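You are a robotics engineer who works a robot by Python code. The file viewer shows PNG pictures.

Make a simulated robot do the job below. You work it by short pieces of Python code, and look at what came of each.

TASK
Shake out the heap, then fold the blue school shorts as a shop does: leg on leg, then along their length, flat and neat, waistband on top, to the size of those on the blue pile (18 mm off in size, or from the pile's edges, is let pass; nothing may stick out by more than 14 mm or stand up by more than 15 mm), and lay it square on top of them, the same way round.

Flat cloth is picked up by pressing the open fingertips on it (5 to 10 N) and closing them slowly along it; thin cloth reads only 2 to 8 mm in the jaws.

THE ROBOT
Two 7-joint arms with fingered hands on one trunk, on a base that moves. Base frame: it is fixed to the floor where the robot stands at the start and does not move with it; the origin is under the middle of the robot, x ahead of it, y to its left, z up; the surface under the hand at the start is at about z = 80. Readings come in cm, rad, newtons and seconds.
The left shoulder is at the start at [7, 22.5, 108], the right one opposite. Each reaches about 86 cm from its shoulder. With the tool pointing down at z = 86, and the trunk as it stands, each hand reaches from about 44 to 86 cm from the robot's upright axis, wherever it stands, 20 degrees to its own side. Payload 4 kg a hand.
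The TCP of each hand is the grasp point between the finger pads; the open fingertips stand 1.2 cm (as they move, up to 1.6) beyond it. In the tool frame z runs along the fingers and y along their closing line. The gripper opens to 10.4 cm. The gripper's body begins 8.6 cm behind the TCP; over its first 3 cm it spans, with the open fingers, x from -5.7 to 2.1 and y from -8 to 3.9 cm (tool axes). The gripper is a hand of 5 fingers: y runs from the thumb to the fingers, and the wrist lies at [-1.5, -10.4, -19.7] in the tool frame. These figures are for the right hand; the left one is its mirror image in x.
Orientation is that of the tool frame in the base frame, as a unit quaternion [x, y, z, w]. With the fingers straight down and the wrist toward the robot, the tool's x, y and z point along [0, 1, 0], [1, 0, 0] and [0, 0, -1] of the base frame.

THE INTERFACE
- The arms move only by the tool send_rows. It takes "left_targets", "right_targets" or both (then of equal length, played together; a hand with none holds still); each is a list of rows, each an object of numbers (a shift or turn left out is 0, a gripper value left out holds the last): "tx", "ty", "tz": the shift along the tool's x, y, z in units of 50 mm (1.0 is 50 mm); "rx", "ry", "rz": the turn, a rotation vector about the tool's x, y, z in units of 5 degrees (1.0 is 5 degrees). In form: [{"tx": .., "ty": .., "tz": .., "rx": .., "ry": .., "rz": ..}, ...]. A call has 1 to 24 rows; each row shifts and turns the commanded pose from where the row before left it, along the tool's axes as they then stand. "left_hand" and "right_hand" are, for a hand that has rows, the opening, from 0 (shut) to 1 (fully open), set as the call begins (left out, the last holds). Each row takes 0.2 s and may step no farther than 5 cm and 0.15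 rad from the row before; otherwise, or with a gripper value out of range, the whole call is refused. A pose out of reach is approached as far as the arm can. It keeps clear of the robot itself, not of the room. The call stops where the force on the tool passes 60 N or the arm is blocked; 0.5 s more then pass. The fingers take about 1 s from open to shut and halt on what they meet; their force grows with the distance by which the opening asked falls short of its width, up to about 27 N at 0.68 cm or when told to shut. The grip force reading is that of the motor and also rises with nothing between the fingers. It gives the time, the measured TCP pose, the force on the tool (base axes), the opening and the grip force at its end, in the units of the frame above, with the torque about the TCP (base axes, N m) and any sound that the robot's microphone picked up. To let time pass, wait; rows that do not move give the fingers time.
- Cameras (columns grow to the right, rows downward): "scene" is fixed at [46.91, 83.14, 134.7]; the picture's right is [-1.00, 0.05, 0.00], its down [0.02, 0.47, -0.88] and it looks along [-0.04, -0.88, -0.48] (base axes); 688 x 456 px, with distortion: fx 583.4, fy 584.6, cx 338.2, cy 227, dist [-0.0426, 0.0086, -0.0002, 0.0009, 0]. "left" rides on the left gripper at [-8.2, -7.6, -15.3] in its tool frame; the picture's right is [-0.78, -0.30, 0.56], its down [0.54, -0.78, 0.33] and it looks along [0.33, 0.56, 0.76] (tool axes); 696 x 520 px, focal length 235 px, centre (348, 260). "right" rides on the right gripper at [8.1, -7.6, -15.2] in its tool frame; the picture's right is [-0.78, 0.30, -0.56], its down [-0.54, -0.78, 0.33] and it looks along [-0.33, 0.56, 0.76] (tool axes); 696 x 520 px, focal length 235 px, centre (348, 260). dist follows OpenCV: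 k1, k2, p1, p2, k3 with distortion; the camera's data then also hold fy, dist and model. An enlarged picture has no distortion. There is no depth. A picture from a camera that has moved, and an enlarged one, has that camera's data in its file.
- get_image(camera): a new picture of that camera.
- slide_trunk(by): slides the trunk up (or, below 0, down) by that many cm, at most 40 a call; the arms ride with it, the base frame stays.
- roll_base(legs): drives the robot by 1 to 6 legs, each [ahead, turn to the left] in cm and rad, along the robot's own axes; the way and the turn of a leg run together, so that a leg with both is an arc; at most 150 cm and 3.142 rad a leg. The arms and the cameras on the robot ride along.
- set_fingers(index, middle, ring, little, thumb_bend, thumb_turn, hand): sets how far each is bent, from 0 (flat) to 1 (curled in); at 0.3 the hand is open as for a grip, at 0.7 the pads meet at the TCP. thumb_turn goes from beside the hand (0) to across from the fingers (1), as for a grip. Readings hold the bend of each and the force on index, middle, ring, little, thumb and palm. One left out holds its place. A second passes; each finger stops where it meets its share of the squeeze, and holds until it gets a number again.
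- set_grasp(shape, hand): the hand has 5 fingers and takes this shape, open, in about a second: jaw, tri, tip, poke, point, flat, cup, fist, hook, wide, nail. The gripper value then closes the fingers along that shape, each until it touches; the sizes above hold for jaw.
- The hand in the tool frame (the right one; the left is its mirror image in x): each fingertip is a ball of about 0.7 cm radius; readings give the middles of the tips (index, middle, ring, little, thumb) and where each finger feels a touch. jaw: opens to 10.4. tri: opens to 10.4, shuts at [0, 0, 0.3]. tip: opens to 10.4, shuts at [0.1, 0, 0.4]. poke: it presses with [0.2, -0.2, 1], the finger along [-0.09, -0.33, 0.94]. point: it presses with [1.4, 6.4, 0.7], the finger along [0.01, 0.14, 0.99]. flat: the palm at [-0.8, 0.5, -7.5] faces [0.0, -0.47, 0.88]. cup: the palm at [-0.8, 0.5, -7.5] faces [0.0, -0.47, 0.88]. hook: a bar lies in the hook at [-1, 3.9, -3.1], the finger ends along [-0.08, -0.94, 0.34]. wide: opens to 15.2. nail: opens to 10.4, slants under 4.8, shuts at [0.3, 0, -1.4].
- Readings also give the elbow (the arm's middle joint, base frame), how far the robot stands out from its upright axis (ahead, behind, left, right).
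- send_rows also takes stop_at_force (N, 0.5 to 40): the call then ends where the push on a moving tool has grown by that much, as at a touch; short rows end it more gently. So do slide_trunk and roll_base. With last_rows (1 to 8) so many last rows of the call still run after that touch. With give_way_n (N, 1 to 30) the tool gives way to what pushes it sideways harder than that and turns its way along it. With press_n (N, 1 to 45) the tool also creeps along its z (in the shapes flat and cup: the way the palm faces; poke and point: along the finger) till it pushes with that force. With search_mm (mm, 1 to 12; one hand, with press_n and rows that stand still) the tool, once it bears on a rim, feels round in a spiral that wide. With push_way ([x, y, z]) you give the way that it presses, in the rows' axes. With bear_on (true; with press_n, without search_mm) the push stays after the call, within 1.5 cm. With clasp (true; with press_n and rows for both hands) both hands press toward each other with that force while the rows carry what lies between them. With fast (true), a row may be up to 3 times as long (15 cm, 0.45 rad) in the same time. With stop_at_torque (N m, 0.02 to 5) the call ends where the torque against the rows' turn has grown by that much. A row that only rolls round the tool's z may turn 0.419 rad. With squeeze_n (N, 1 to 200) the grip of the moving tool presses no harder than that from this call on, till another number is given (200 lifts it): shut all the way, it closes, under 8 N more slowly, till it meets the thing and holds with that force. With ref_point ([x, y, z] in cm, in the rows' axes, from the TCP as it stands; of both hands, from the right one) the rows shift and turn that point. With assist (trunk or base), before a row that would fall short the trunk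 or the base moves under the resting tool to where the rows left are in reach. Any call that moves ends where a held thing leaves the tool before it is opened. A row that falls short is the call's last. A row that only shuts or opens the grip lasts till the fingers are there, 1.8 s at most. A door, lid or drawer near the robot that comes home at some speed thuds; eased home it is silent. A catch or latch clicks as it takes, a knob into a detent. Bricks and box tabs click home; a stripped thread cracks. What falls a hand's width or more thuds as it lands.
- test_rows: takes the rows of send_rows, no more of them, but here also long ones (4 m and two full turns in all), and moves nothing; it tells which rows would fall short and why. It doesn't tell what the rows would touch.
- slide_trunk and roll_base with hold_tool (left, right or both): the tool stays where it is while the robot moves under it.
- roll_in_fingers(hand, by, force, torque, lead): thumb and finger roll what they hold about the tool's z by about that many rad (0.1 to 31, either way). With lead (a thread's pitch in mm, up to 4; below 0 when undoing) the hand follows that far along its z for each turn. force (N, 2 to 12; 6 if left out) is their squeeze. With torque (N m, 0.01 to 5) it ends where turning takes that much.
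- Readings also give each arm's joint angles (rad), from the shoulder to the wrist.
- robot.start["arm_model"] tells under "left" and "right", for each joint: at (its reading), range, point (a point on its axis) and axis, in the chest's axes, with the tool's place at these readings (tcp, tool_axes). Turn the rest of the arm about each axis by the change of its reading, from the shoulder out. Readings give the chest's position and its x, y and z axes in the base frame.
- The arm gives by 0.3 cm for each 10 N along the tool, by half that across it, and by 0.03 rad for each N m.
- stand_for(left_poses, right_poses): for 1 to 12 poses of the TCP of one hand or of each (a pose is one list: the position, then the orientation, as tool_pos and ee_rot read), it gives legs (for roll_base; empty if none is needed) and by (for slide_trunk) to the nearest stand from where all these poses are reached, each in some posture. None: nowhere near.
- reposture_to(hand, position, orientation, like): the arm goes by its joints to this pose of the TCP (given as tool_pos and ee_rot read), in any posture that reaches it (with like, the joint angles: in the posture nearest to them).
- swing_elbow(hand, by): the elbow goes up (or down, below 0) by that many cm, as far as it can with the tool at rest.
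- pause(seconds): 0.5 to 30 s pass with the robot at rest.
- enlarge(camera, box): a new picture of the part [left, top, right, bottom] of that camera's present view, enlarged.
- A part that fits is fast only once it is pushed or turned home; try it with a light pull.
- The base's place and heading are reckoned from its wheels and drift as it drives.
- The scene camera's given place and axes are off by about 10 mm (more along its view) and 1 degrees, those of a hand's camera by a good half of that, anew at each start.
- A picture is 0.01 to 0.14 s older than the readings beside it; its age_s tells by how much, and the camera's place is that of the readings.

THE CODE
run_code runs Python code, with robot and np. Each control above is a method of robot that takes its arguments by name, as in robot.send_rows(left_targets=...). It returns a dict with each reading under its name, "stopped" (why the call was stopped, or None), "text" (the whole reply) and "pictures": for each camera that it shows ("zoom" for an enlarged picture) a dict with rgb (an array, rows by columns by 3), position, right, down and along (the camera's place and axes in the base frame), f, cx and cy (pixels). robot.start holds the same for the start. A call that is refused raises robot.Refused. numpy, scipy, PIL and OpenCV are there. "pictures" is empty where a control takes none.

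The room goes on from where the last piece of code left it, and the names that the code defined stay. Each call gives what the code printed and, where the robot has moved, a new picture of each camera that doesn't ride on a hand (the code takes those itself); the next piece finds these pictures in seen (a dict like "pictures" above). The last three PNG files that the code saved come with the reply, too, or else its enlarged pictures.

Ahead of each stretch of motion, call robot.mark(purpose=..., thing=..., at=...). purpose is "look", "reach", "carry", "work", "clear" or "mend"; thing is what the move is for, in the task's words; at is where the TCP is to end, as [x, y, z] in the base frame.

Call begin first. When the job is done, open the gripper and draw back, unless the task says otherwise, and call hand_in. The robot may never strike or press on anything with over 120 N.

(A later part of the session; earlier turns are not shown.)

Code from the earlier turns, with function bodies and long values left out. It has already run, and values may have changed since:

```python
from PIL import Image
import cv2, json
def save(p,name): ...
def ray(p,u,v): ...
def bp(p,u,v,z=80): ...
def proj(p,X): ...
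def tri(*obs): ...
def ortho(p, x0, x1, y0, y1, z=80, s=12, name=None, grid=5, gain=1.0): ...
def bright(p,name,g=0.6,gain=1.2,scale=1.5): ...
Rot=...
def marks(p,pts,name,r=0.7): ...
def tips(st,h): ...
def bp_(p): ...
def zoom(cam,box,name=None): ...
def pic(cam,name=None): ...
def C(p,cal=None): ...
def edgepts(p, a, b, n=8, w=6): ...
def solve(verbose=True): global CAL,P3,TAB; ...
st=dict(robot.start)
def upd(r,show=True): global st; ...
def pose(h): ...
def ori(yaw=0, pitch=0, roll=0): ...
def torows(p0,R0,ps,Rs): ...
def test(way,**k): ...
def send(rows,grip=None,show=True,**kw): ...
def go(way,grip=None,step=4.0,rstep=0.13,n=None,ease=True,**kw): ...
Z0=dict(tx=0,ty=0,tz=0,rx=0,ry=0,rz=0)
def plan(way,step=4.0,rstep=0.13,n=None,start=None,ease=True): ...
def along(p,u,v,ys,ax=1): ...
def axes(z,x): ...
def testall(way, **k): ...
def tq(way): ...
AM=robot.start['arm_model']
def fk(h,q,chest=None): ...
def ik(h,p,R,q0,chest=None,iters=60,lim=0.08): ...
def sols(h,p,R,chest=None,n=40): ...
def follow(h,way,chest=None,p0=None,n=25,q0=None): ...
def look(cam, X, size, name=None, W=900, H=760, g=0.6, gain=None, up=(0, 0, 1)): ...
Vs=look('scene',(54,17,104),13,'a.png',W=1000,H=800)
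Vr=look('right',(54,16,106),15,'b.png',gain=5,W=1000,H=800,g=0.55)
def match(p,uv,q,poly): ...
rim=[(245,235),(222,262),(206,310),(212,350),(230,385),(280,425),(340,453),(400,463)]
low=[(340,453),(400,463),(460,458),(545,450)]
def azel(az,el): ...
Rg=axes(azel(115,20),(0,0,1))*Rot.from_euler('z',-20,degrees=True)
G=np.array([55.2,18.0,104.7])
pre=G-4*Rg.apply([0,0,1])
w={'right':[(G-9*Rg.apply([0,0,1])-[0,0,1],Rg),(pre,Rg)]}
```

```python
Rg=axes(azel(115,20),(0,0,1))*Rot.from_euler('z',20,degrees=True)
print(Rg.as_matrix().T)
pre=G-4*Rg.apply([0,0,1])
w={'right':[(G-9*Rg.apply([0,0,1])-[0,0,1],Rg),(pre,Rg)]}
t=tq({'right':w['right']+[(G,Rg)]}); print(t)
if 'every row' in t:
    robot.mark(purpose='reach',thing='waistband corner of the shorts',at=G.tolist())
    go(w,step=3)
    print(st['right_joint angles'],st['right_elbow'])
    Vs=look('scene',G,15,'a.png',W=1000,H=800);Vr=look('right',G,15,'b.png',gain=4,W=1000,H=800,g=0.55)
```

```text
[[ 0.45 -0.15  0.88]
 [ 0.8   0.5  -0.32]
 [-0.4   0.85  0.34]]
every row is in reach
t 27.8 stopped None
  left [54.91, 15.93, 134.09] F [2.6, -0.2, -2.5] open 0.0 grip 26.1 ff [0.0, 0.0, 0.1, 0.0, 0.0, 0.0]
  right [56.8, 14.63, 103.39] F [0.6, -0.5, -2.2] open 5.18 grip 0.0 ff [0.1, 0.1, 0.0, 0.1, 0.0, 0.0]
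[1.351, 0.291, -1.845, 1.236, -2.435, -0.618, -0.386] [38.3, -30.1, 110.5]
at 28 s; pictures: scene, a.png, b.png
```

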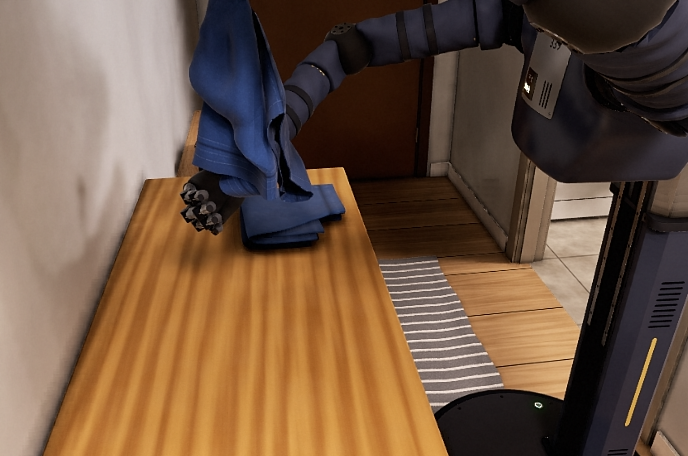

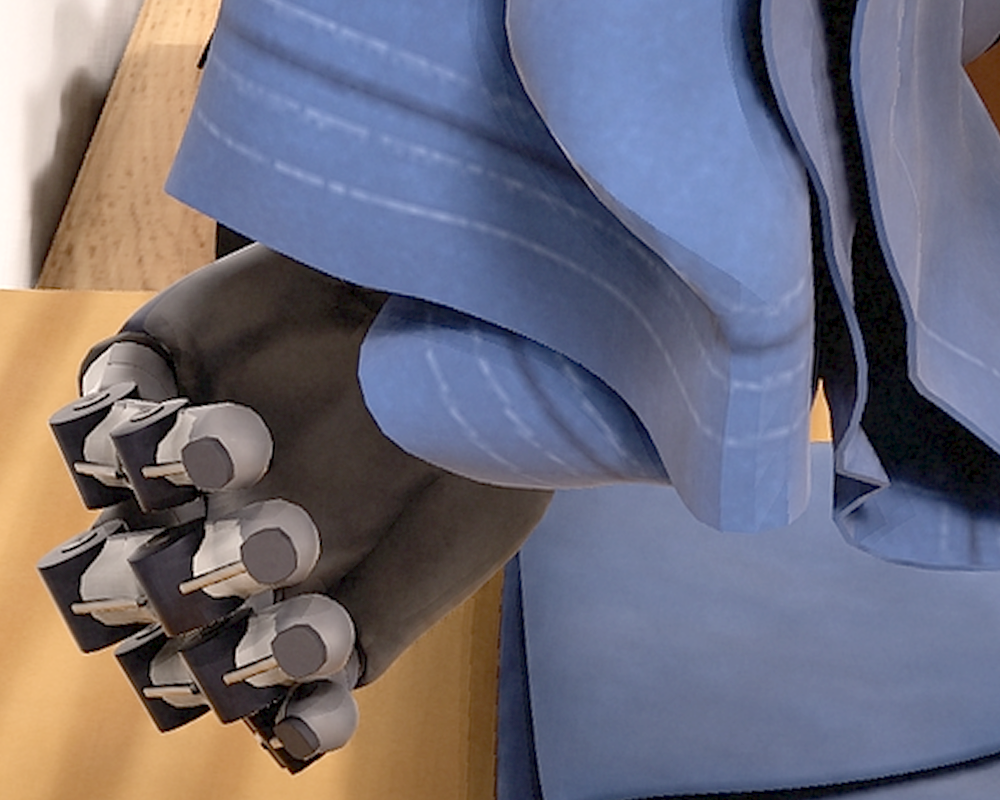

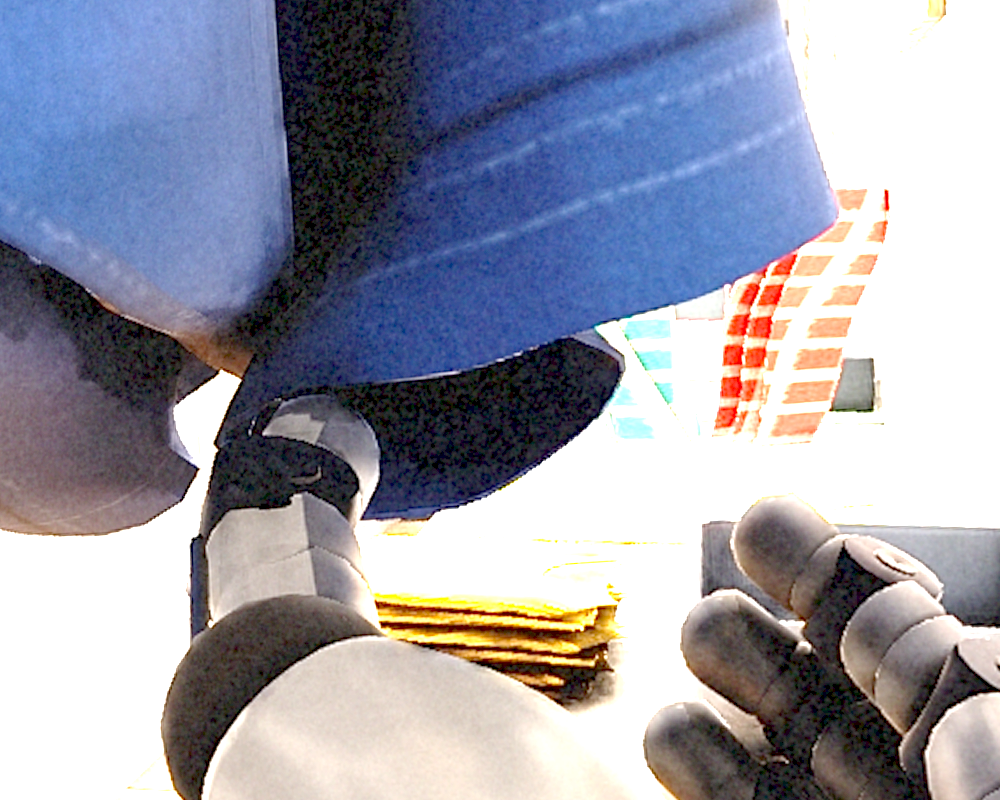

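```python
def intool(h,X): p,R=pose(h); return R.inv().apply(np.array(X)-p)
rim=[(390,295),(366,330),(358,370),(368,405),(390,437),(440,465),(500,483),(560,490)]
for uv in [(600,332),(622,370),(580,432),(500,490),(430,516),(365,518)]:
    X,e,q=match(Vr,uv,Vs,rim); print(uv,X,round(e,2),q,intool('right',X))
X,e=tri((Vr,838,215),(Vs,165,188));print(X,e,intool('right',X))
print(proj(Vr,tips(st,'right')),proj(Vs,tips(st,'right')))
for X in [(55,16.3,104),(54.6,16.0,104.2)]: print(proj(Vr,X),intool('right',X))
```

```text
(600, 332) [ 56.17  21.38 105.46] 0.0 [402. 444.] [0.56 2.25 6.69]
(622, 370) [ 57.27  16.37 105.38] 0.0 [380. 309.] [1.71 0.62 1.97]
(580, 432) [ 56.28  18.84 104.13] 0.0 [421. 454.] [-0.2   1.48  4.04]
(500, 490) [ 55.2   18.   103.33] 0.0 [500. 483.] [-1.26  0.45  3.48]
(430, 516) [ 54.31  17.41 103.  ] 0.05 [560. 490.] [-1.87 -0.46  3.22]
(365, 518) [ 53.93  16.88 102.93] 0.51 [560. 490.] [-2.02 -1.    2.9 ]
[ 60.21  17.38 107.54] [0.15, 0.15] [4.78 2.79 2.4 ]
[[793.42 544.45]
 [734.24 645.85]
 [696.58 751.96]
 [684.42 895.18]
 [307.77 458.65]] [[230.75 443.92]
 [279.45 543.39]
 [312.67 634.86]
 [326.34 714.49]
 [620.15 288.58]]
[459.15 464.49] [-0.51 -0.79  2.35]
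[425.74 452.78] [-0.47 -1.32  2.32]
at 28 s; pictures: none, as the robot has not moved
```

```python
p,R=pose('right'); G=p+R.apply([0.1,-0.3,4.3])
go({'right':[(G,R)]},step=2)
upd(robot.send_rows(right_targets=[Z0],right_hand=0.0))
print(st['right_bend'],st['right_fingertips'])
Vs=look('scene',G,15,'a.png',W=1000,H=800);Vr=look('right',G,15,'b.png',gain=4,W=1000,H=800,g=0.55)
```

```text
t 30.2 stopped None
  left [54.91, 15.94, 134.09] F [2.6, -0.1, -2.5] open 0.0 grip 27.1 ff [0.0, 0.0, 0.0, 0.0, 0.1, 0.0]
  right [54.82, 18.12, 105.06] F [-0.9, 1.0, -2.0] open 5.18 grip 0.0 ff [0.0, 0.0, 0.1, 0.0, 0.0, 0.1]
t 30.9 stopped None
  left [54.91, 15.91, 134.09] F [2.8, -0.1, -2.5] open 0.0 grip 27.1 ff [0.0, 0.1, 0.1, 0.1, 0.1, 0.0]
  right [54.83, 18.11, 105.05] F [-1.4, 1.1, -2.2] open 3.83 grip 0.1 ff [0.0, 0.1, 0.0, 0.0, 0.0, 0.1]
[0.56, 0.56, 0.56, 0.56, 0.55, 1.0] [[0.67, 2.49, 0.41], [-1.09, 2.5, 0.44], [-2.64, 2.64, 0.0], [-4.22, 2.7, -1.23], [0.0, -2.73, 0.32]]
at 31 s; pictures: scene, a.png, b.png
```

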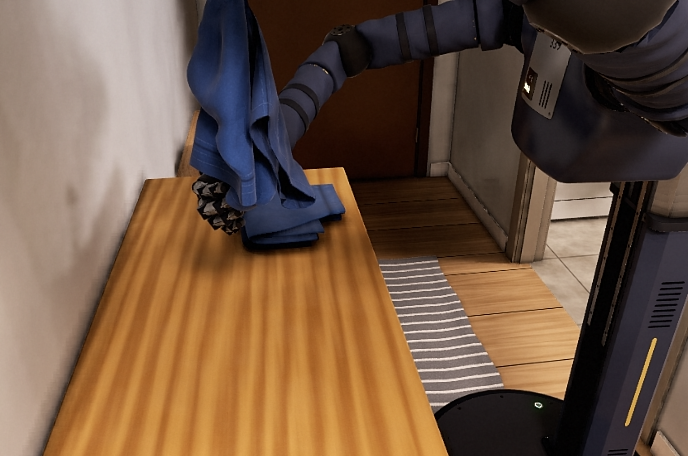

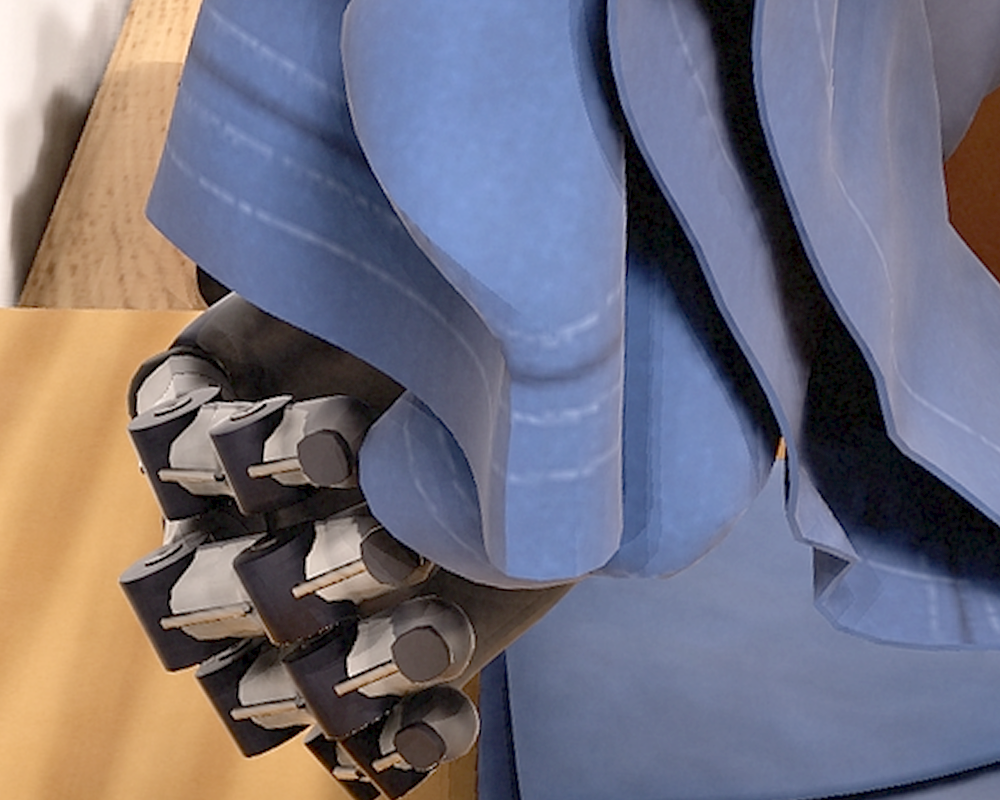

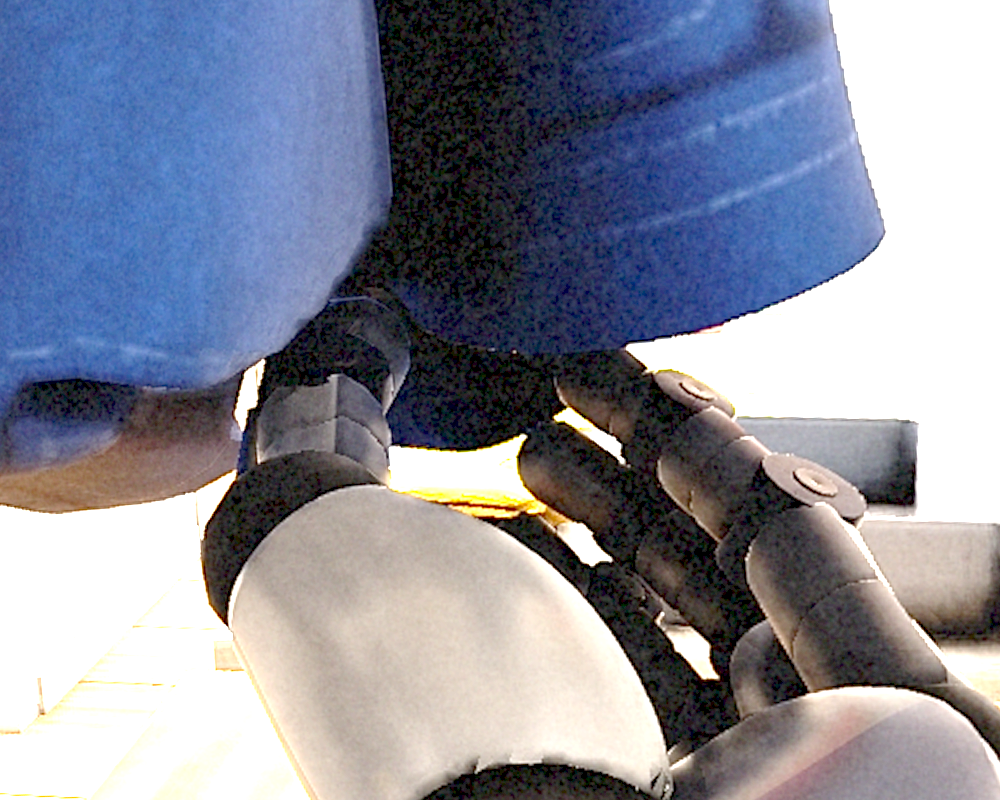

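```python
upd(robot.pause(seconds=0.5))
print(st['right_bend'],st['right_fingertips'])
Vs=look('scene',G,15,'a.png',W=1000,H=800);Vr=look('right',G,15,'b.png',gain=5,W=1000,H=800,g=0.5)
```

```text
t 34.3 stopped None
  left [54.91, 15.92, 134.08] F [3.0, -0.4, -2.6] open 0.0 grip 27.3 ff [0.1, 0.0, 0.0, 0.0, 0.0, 0.0]
  right [54.83, 18.11, 105.06] F [-1.3, 1.2, -2.4] open 0.0 grip 27.0 ff [0.0, 0.1, 0.1, 0.0, 0.0, 0.0]
[0.71, 0.71, 0.72, 0.72, 0.7, 1.0] [[0.6, -0.12, 0.27], [-1.29, 0.06, 0.47], [-2.71, 0.06, 0.08], [-4.34, 0.24, -1.21], [-0.26, 0.08, 0.19]]
at 35 s; pictures: scene, a.png, b.png
```

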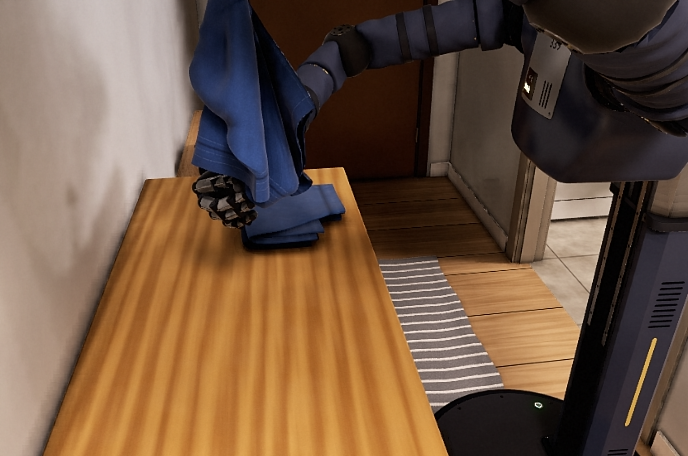

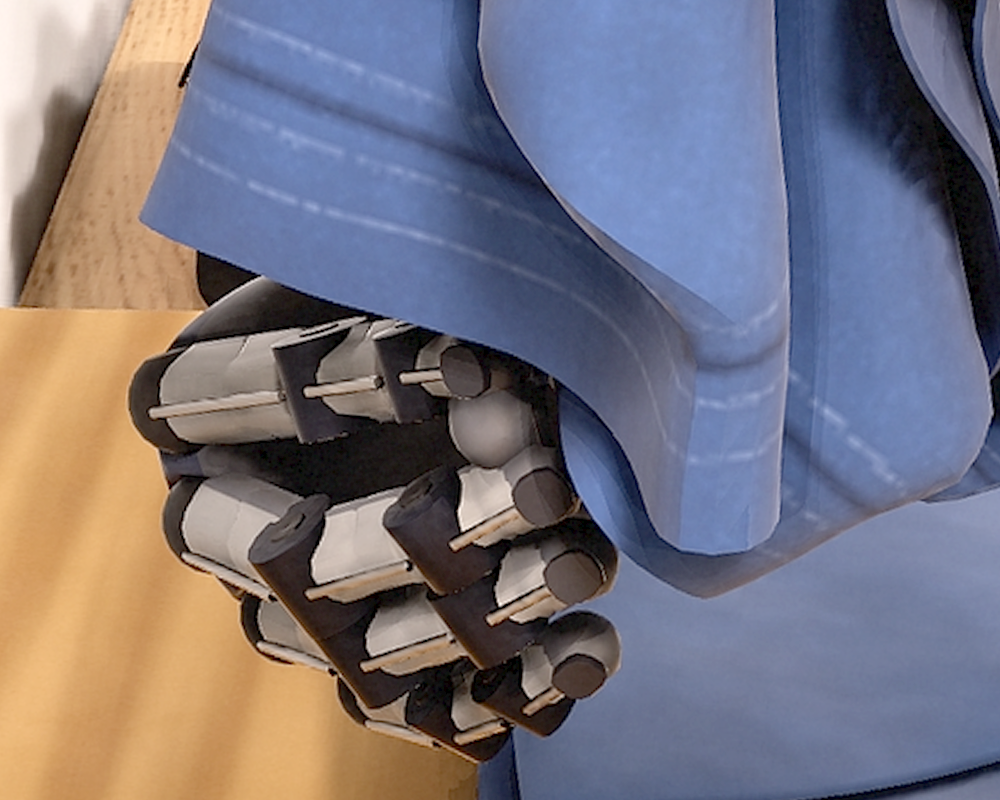

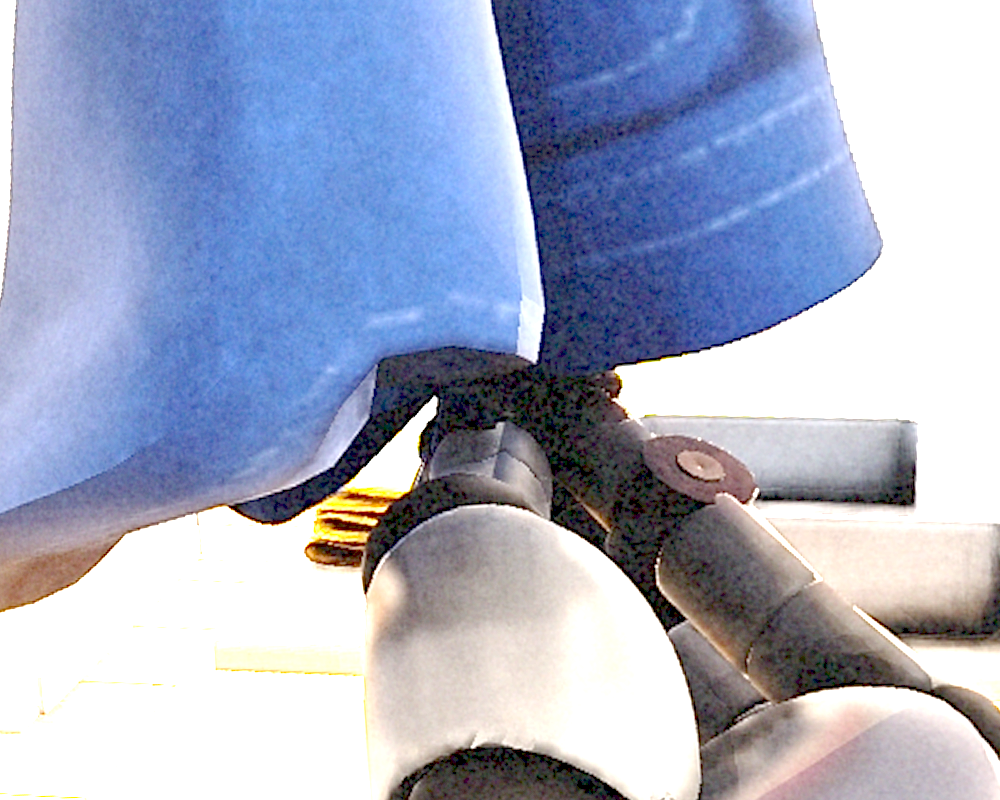

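```python
Rg=axes(azel(135,20),(0,0,1))*Rot.from_euler('z',20,degrees=True)
G=np.array([54.8,18.2,104.6]); pre=G+Rg.apply([-5.5,0,-1])
t=tq({'right':[(pre,Rg),(G,Rg)]}); print(t,pre)
if 'every row' in t:
    robot.mark(purpose='mend',thing='missed waistband corner of the shorts',at=pre.tolist())
    p,R=pose('right')
    go({'right':[(p+R.apply([-3.5,0,-1.5]),R),(pre,Rg)]},grip={'right':0.6},step=2.5,rstep=0.1)
    upd(robot.pause(seconds=3),False)
    print(st['right_joint angles'],st['right_elbow'])
    Vs=look('scene',G,18,'a.png',W=1000,H=800);Vr=look('right',G,18,'b.png',gain=4,W=1000,H=800,g=0.55)
```

```text
every row is in reach [52.88 17.46 99.4 ]
t 39.2 stopped None
  left [54.9, 15.9, 134.1] F [2.4, 0.5, -2.4] open 0.0 grip 26.8 ff [0.0, 0.1, 0.0, 0.0, 0.0, 0.0]
  right [52.87, 17.41, 99.41] F [-1.0, 2.2, -2.6] open 6.11 grip 0.1 ff [0.0, 0.0, 0.0, 0.0, 0.0, 0.1]
[1.339, 0.04, -2.032, 0.838, -2.588, -1.066, -0.15] [39.0, -22.1, 109.5]
at 43 s; pictures: scene, a.png, b.png
```

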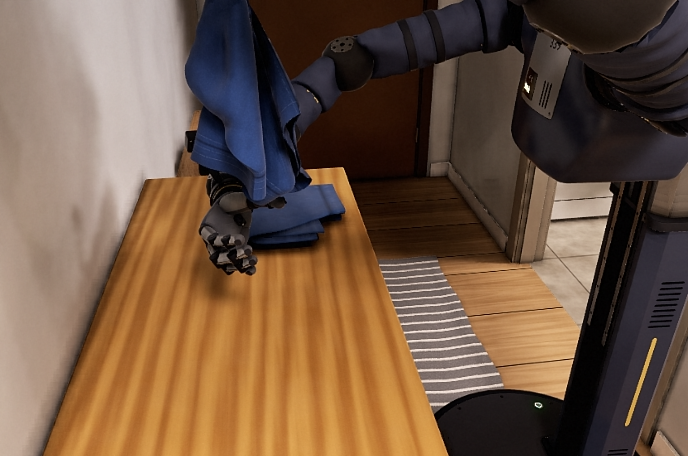

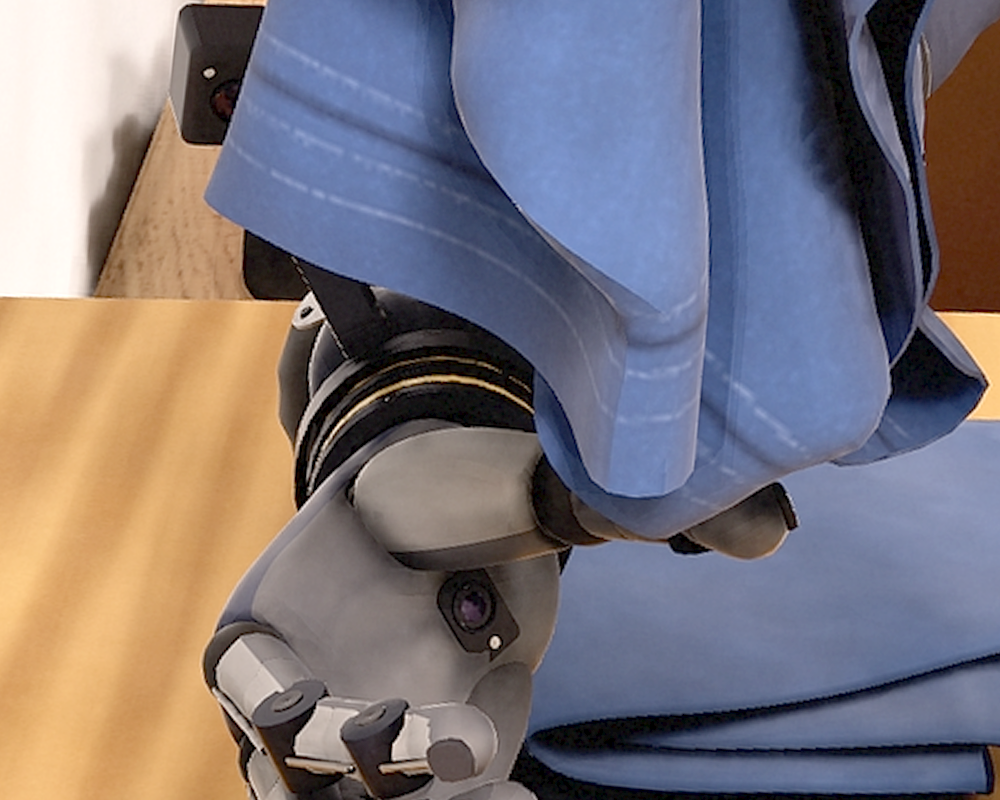

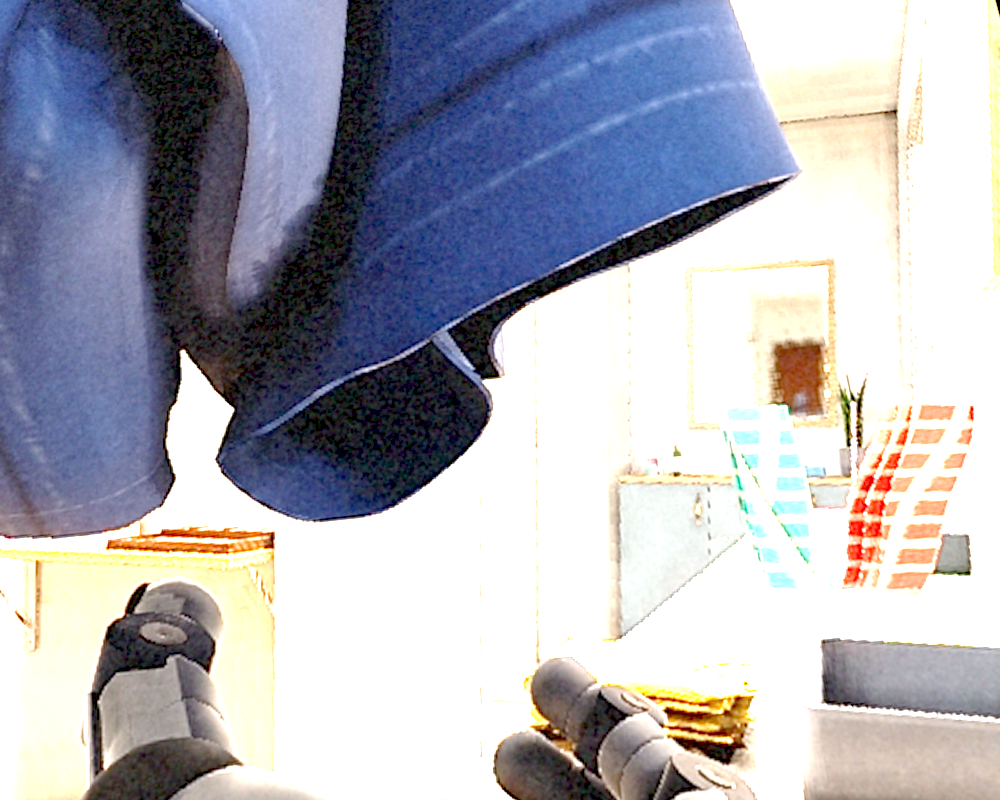

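```python
def epi(p,uv,q,name=None,rng=(5,60)):
    out=[]
    im=np.ascontiguousarray(q['rgb']).copy()
    for k,(u,v) in enumerate(uv):
        o,d=ray(p,u,v); ts=np.arange(rng[0],rng[1],1.0); P=o+ts[:,None]*d; w=proj(q,P)
        col=[(255,0,0),(0,200,0),(255,0,255),(255,255,0),(0,255,255),(255,128,0)][k%6]
        for a,b,t in zip(w[:-1],w[1:],ts):
            if np.abs(a).max()<3000:
                cv2.line(im,tuple(a.astype(int)),tuple(b.astype(int)),col,1); cv2.putText(im,'%d'%t,tuple(a.astype(int)),0,0.4,col,1)
    Image.fromarray(im).save(name or 'c.png')
pts=[(220,460),(310,520),(420,490),(490,405),(498,375),(800,172)]
epi(Vr,pts,Vs,'c.png',(12,32))
for uv in pts:
    o,d=ray(Vr,*uv); print(uv,[(t,(o+t*d).round(1).tolist()) for t in (18,20,22)])
```

```text
(220, 460) [(18, [51.0, 15.2, 103.5]), (20, [49.7, 16.8, 103.5]), (22, [48.5, 18.3, 103.5])]
(310, 520) [(18, [52.2, 16.1, 102.5]), (20, [51.1, 17.7, 102.4]), (22, [50.0, 19.4, 102.2])]
(420, 490) [(18, [53.8, 17.1, 103.0]), (20, [52.8, 18.8, 102.9]), (22, [51.9, 20.6, 102.8])]
(490, 405) [(18, [54.9, 17.6, 104.5]), (20, [54.0, 19.4, 104.6]), (22, [53.2, 21.2, 104.6])]
(498, 375) [(18, [55.0, 17.6, 105.0]), (20, [54.2, 19.5, 105.1]), (22, [53.4, 21.3, 105.3])]
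(800, 172) [(18, [60.0, 18.5, 108.3]), (20, [59.8, 20.4, 108.8]), (22, [59.5, 22.4, 109.2])]
at 43 s; pictures: c.png
```

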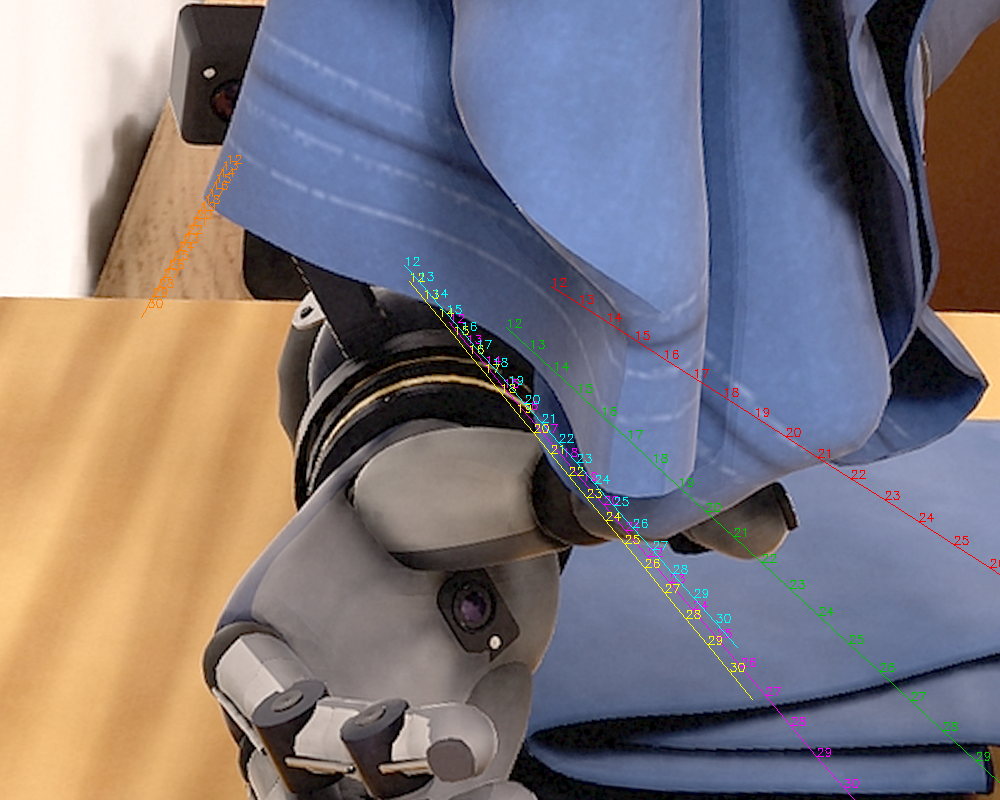

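```python
Rl=pose('left')[1]
Rw=axes(azel(80,0),(0,0,1))
w={'left':[((59,19,132),Rl),((66,22,114),Rl),((60,22,103),ori(-90,25)),((44,22,92),ori(-90,15))],
   'right':[((54,3,98),axes(azel(110,12),(0,0,1))),((47,-8,102),Rw),((47,-8,102),Rw),((47,-8,102),Rw)]}
t=tq(w);print(t)
if 'every row' in t:
    robot.mark(purpose='work',thing='trail the shorts on the table to bare a waistband corner',at=[44,22,92])
    go(w,step=3.2)
    print(st['right_joint angles'],st['right_elbow'],st['left_joint angles'])
    Vs=look('scene',(57,22,83),44,'a.png',W=1000,H=800);L2=pic('left','b.png');R2=pic('right','c.png')
```

```text
left hand would fall short: row 2, 3, 4 (row 2: joint 1, 5 at its end (1 is at the shoulder); short by 16.6 cm and 0.017 rad; another posture of the arm reaches the last pose; with assist the robot looks for a place from which the rows are in reach)
at 44 s; pictures: scene
```

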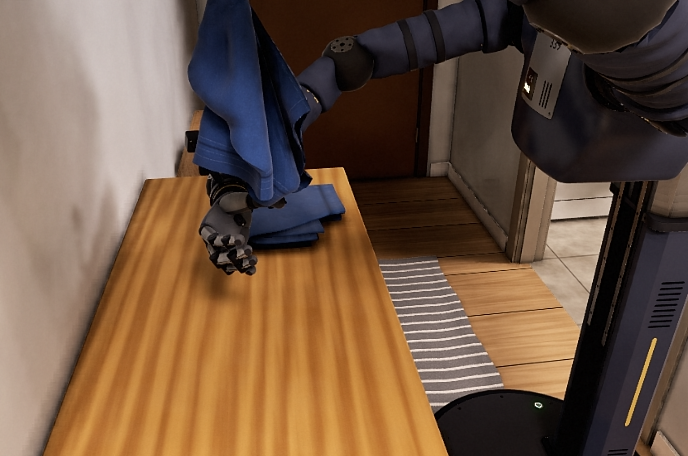

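```python
print(st['left_joint angles'],st['left_elbow'],st['right_joint angles'],st['chest position'])
def best(h,p,R,chest=None,branch=None,n=30):
    S=sols(h,p,R,chest,n)
    if not len(S): return None
    rg=np.array(AM[h]['range'])
    S=S[(S[:,1]<1.45)&(S[:,0]>-0.5)]
    if branch is not None: S=S[np.sign(S[:,5])==branch]
    if not len(S): return None
    m=np.minimum(S[:,:7]-rg[:,0],rg[:,1]-S[:,:7]).min(1); return S[m.argmax()]
for P,Rq,nm in [((60,28,82),ori(0),'y0'),((60,28,82),ori(-90),'y-90'),((60,28,82),ori(45),'y45'),((64,22,116),ori(-90,35),'hold'),((44,22,92),ori(-90,15),'rel'),((68,35,82),ori(0,20),'far'),((50,30,110),axes(azel(-30,0),(0,0,-1)),'shake')]:
    for b in (-1,1): print(nm,b,best('left',P,Rq,branch=b))
```

```text
[-1.045, 2.351, 1.532, 1.141, 2.869, -1.332, -1.173] [28.3, 44.6, 130.3] [1.339, 0.04, -2.032, 0.838, -2.588, -1.066, -0.15] [0.04, 0.02, 117.99]
y0 -1 [  1.23   0.95  -1.61   1.66   0.77  -0.86   1.03  26.59  48.22 111.01  49.56  29.5  101.72]
y0 1 [  1.49   0.92  -1.97   1.66  -2.34   0.74  -1.94  28.43  47.58 115.54  49.55  29.5  101.72]
y-90 -1 [  0.98   0.64  -0.86   0.93   1.65  -1.46  -1.49  30.61  40.87 103.88  61.5   38.45 101.72]
y-90 1 [  1.34   0.72  -1.7    0.93  -0.86   1.18   1.53  32.4   42.73 111.7   61.5   38.44 101.72]
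y45 -1 [  1.38   0.74  -1.8    1.6    0.75  -1.36   1.88  32.16  43.31 112.69  51.56  21.68 101.72]
y45 1 [  0.93   0.71  -1.15   1.6   -2.69   1.57  -1.55  28.62  42.56 103.02  51.56  21.67 101.72]
hold -1 [  1.55   0.59  -1.06   0.62   2.42  -1.68  -1.32  35.5   39.29 118.55  65.5   41.87 126.16]
hold 1 [  1.94   0.54  -2.37   0.62   0.35   1.61   1.48  34.67  38.21 127.05  65.5   41.87 126.17]
rel -1 [  0.38   0.74  -0.15   1.83   1.7   -1.62  -1.03  17.98  44.64  96.02  45.5   37.19 108.35]
rel 1 [  2.02   1.09  -2.47   1.83  -0.36   0.79   1.45  22.4   51.22 123.65  45.5   37.19 108.35]
far -1 [ 0.41  0.42 -0.07  1.42  0.42 -0.82  0.01 20.94 35.82 91.13 51.44 36.5  96.96]
far 1 [ 0.5   0.69 -0.46  1.42 -2.68  0.7  -2.75 21.04 42.74 95.92 51.44 36.5  96.96]
shake -1 None
shake 1 None
at 44 s; pictures: none, as the robot has not moved
```

```python
for l in ([((57,19,131),Rl),((58,20,114),ori(-90,25)),((52,21,103),ori(-90,15)),((38,22,93),ori(-90,10))],
          [((57,19,131),Rl),((60,20,114),Rot.from_euler('y',-20,degrees=True)*ori(-80,15)),((54,21,103),Rot.from_euler('y',-20,degrees=True)*ori(-80,10)),((39,22,93),ori(-80,10))],
          [((57,19,131),Rl),((62,20,114),Rot.from_euler('y',-35,degrees=True)*ori(-75,10)),((56,21,103),Rot.from_euler('y',-30,degrees=True)*ori(-75,10)),((41,22,93),Rot.from_euler('y',-10,degrees=True)*ori(-75,10))]):
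    print(tq({'left':l})); follow('left',l)
```

```text
left hand would fall short: row 2 (row 2: joint 1, 5 at its end (1 is at the shoulder); short by 4.4 cm and 0.052 rad; another posture of the arm reaches the last pose; with assist the robot looks for a place from which the rows are in reach)
   left [ 57.  19. 131.] q [-1.05  2.32  1.49  1.11  2.82 -1.37 -1.22] elbow [ 27.92  45.23 129.83] wrist [ 55.13  38.18 143.02] err 0.08
   left [ 58.  20. 114.] q [-1.05  2.26  1.11  1.35  2.82 -1.19 -1.32] elbow [ 26.84  46.85 128.37] wrist [ 56.11  36.59 129.97] err 0.132
   left [ 52.  21. 103.] q [-1.05  2.2   0.86  1.57  2.82 -1.03 -1.49] elbow [ 25.61  48.26 127.18] wrist [ 53.16  36.09 119.61] err 0.132
   left [38. 22. 93.] q [-0.94  1.9   0.58  2.08  2.47 -0.75 -1.4 ] elbow [ 17.46  53.39 123.5 ] wrist [ 39.5   35.71 110.61] err 0.132
every row is in reach
   left [ 57.  19. 131.] q [-1.05  2.32  1.49  1.11  2.82 -1.37 -1.22] elbow [ 27.92  45.23 129.83] wrist [ 55.13  38.18 143.02] err 0.08
   left [ 60.  20. 114.] q [-1.07  2.18  1.18  1.52  2.59 -0.86 -1.33] elbow [ 25.3   48.5  127.11] wrist [ 53.32  35.22 128.96] err 0.08
   left [ 54.  21. 103.] q [-1.07  2.02  0.98  1.84  2.42 -0.62 -1.31] elbow [ 21.51  51.47 124.64] wrist [ 47.13  34.76 119.24] err 0.08
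   left [39. 22. 93.] q [-1.06  1.8   0.75  2.13  2.26 -0.68 -1.12] elbow [ 15.48  54.32 121.01] wrist [ 38.09  35.76 110.61] err 0.08
every row is in reach
   left [ 57.  19. 131.] q [-1.05  2.32  1.49  1.11  2.82 -1.37 -1.22] elbow [ 27.92  45.23 129.83] wrist [ 55.13  38.18 143.02] err 0.08
   left [ 62.  20. 114.] q [-1.05  2.12  1.15  1.69  2.37 -0.55 -1.27] elbow [ 23.65  49.77 126.56] wrist [ 50.18  33.63 127.22] err 0.08
   left [ 56.  21. 103.] q [-1.07  1.99  0.93  1.91  2.37 -0.38 -1.37] elbow [ 20.59  52.04 124.03] wrist [ 45.38  34.63 117.2 ] err 0.08
   left [41. 22. 93.] q [-0.95  1.76  0.6   2.2   2.13 -0.47 -1.09] elbow [ 13.95  54.7  120.93] wrist [ 35.87  35.63 109.98] err 0.08
at 44 s; pictures: scene
```

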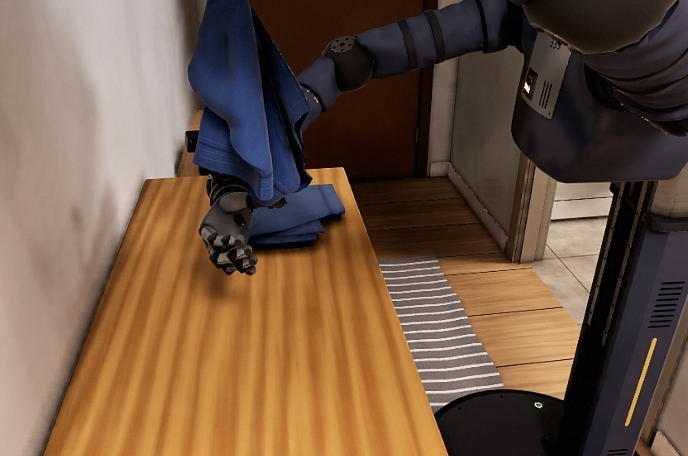

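```python
Ry=lambda d: Rot.from_euler('y',d,degrees=True)
w={'left':[((57,18,132),Rl),((63,20,114),Ry(-35)*ori(-80,12)),((57,21,103),Ry(-35)*ori(-80,10)),((41,22,91),Ry(-25)*ori(-80,10))],
   'right':[((54,4,98),axes(azel(110,12),(0,0,1))),((47,-8,102),Rw),((47,-8,102),Rw),((47,-8,102),Rw)]}
t=tq(w);print(t)
if 'every row' in t:
    robot.mark(purpose='work',thing='trail the shorts on the table to bare a waistband corner',at=[41,22,91])
    go(w,step=3.4)
    print(st['right_joint angles'],st['right_elbow'],st['left_joint angles'])
    Vs=look('scene',(55,22,83),44,'a.png',W=1000,H=800);L2=pic('left','b.png');R2=pic('right','c.png')
```

```text
every row is in reach
t 48.7 stopped None
  left [40.93, 22.13, 91.1] F [3.2, -0.8, -1.8] open 0.0 grip 27.1 ff [0.0, 0.0, 0.1, 0.0, 0.0, 0.1]
  right [47.04, -8.03, 101.83] F [-0.7, 0.8, -2.4] open 6.11 grip 0.0 ff [0.0, 0.1, 0.0, 0.0, 0.0, 0.0]
[0.672, 1.133, -1.22, 2.224, -1.038, -0.354, -2.649] [17.3, -51.6, 106.2] [-0.834, 1.724, 0.349, 2.255, 2.18, -0.26, -1.499]
at 49 s; pictures: scene, a.png, b.png, c.png
```

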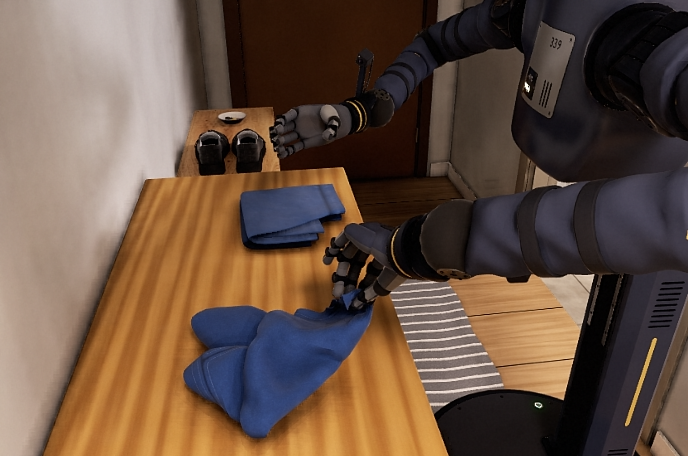

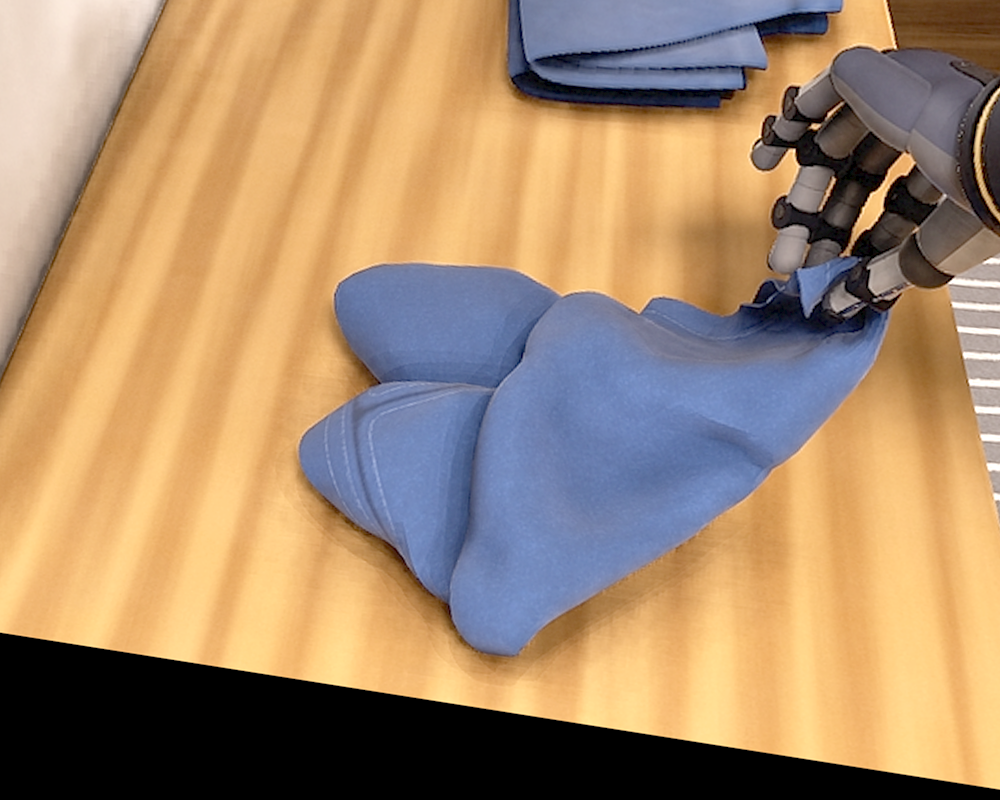

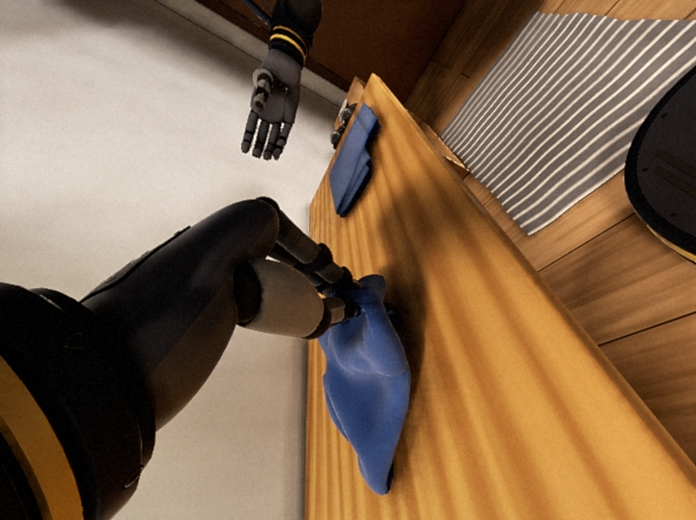

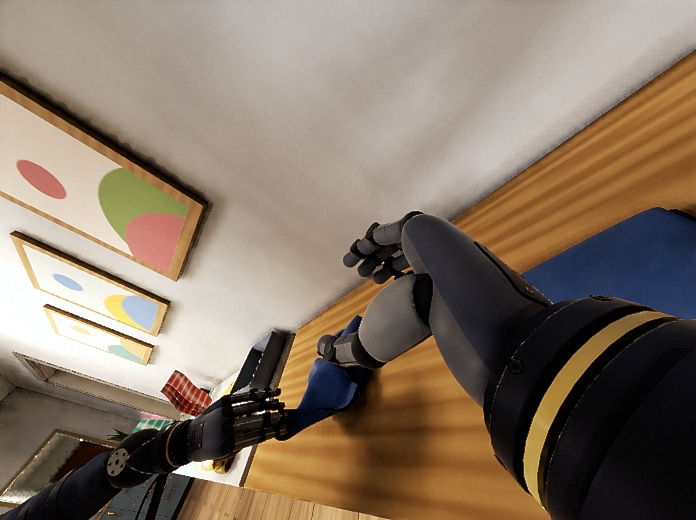

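```python
Vs=look('scene',(58,26,82),24,'a.png',W=1000,H=800);Vl=look('left',(55,27,82),26,'b.png',W=1000,H=600);Vr=look('right',(55,20,82),26,'c.png',W=1000,H=600,gain=3)
print(bp(Vs,500,700,81))
```

```text
[56.26 34.64 81.  ]
at 49 s; pictures: a.png, b.png, c.png
```

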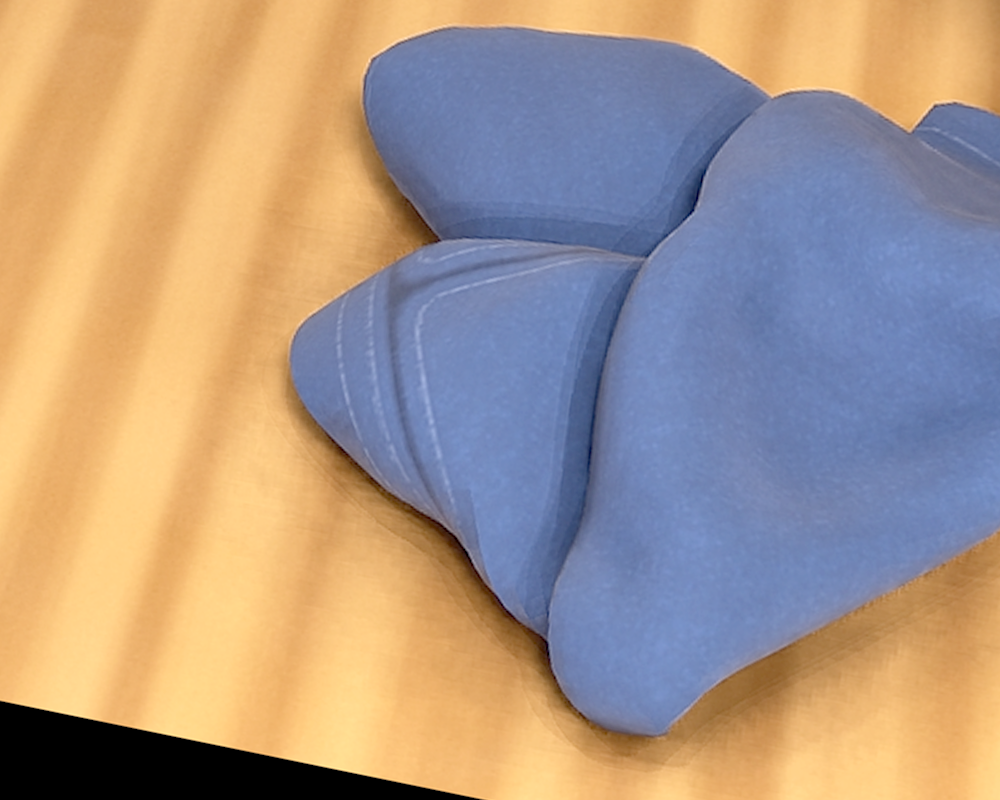

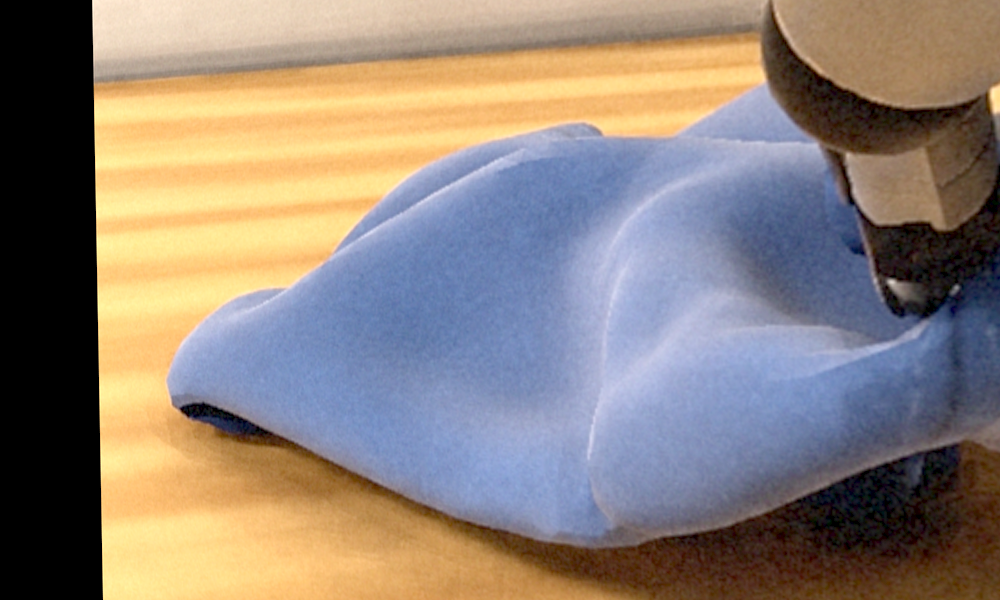

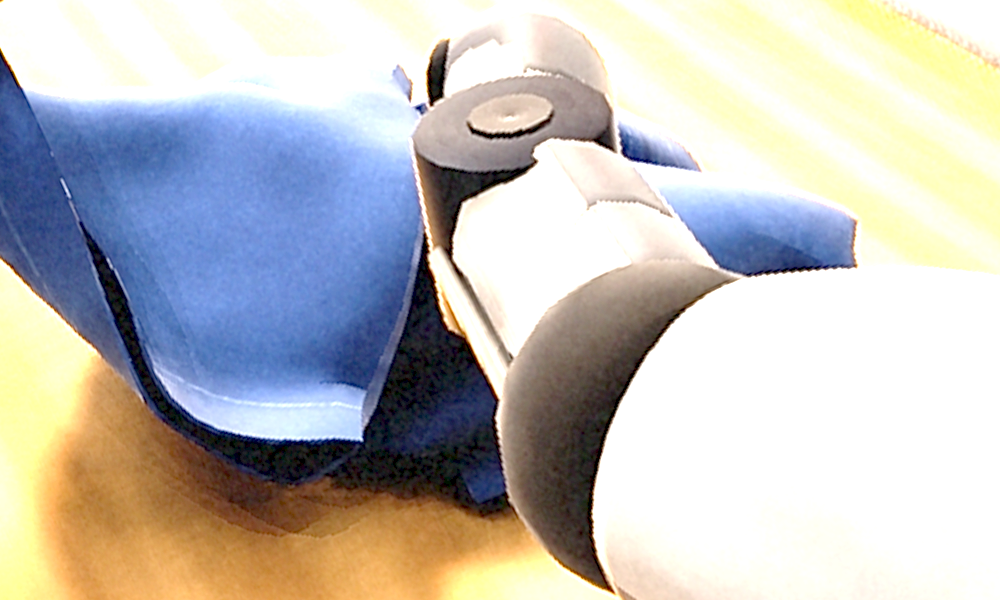

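```python
Rl=pose('left')[1]
w={'left':[((36.5,5,88),Rl)]}
t=tq(w);print(t); follow('left',w['left'])
if 'every row' in t:
    robot.mark(purpose='work',thing='trail the shorts on to roll out the waistband corner',at=[36.5,5,88])
    go(w,step=3.0)
    print(st['left_joint angles'])
    Vs=look('scene',(52,20,82),36,'a.png',W=1000,H=800);L2=pic('left','b.png');R2=pic('right','c.png')
```

```text
left hand would fall short: row 1 (row 1: joint 1, 2 at its end (1 is at the shoulder); short by 1.6 cm and 0.0 rad; another posture of the arm reaches the last pose; with assist the robot looks for a place from which the rows are in reach)
   left [36.5  5.  88. ] q [-1.06  2.47  0.42  2.43  2.5   0.47 -1.42] elbow [ 30.92  42.26 129.45] wrist [ 30.32  21.64 106.23] err 0.131
at 49 s; pictures: scene
```

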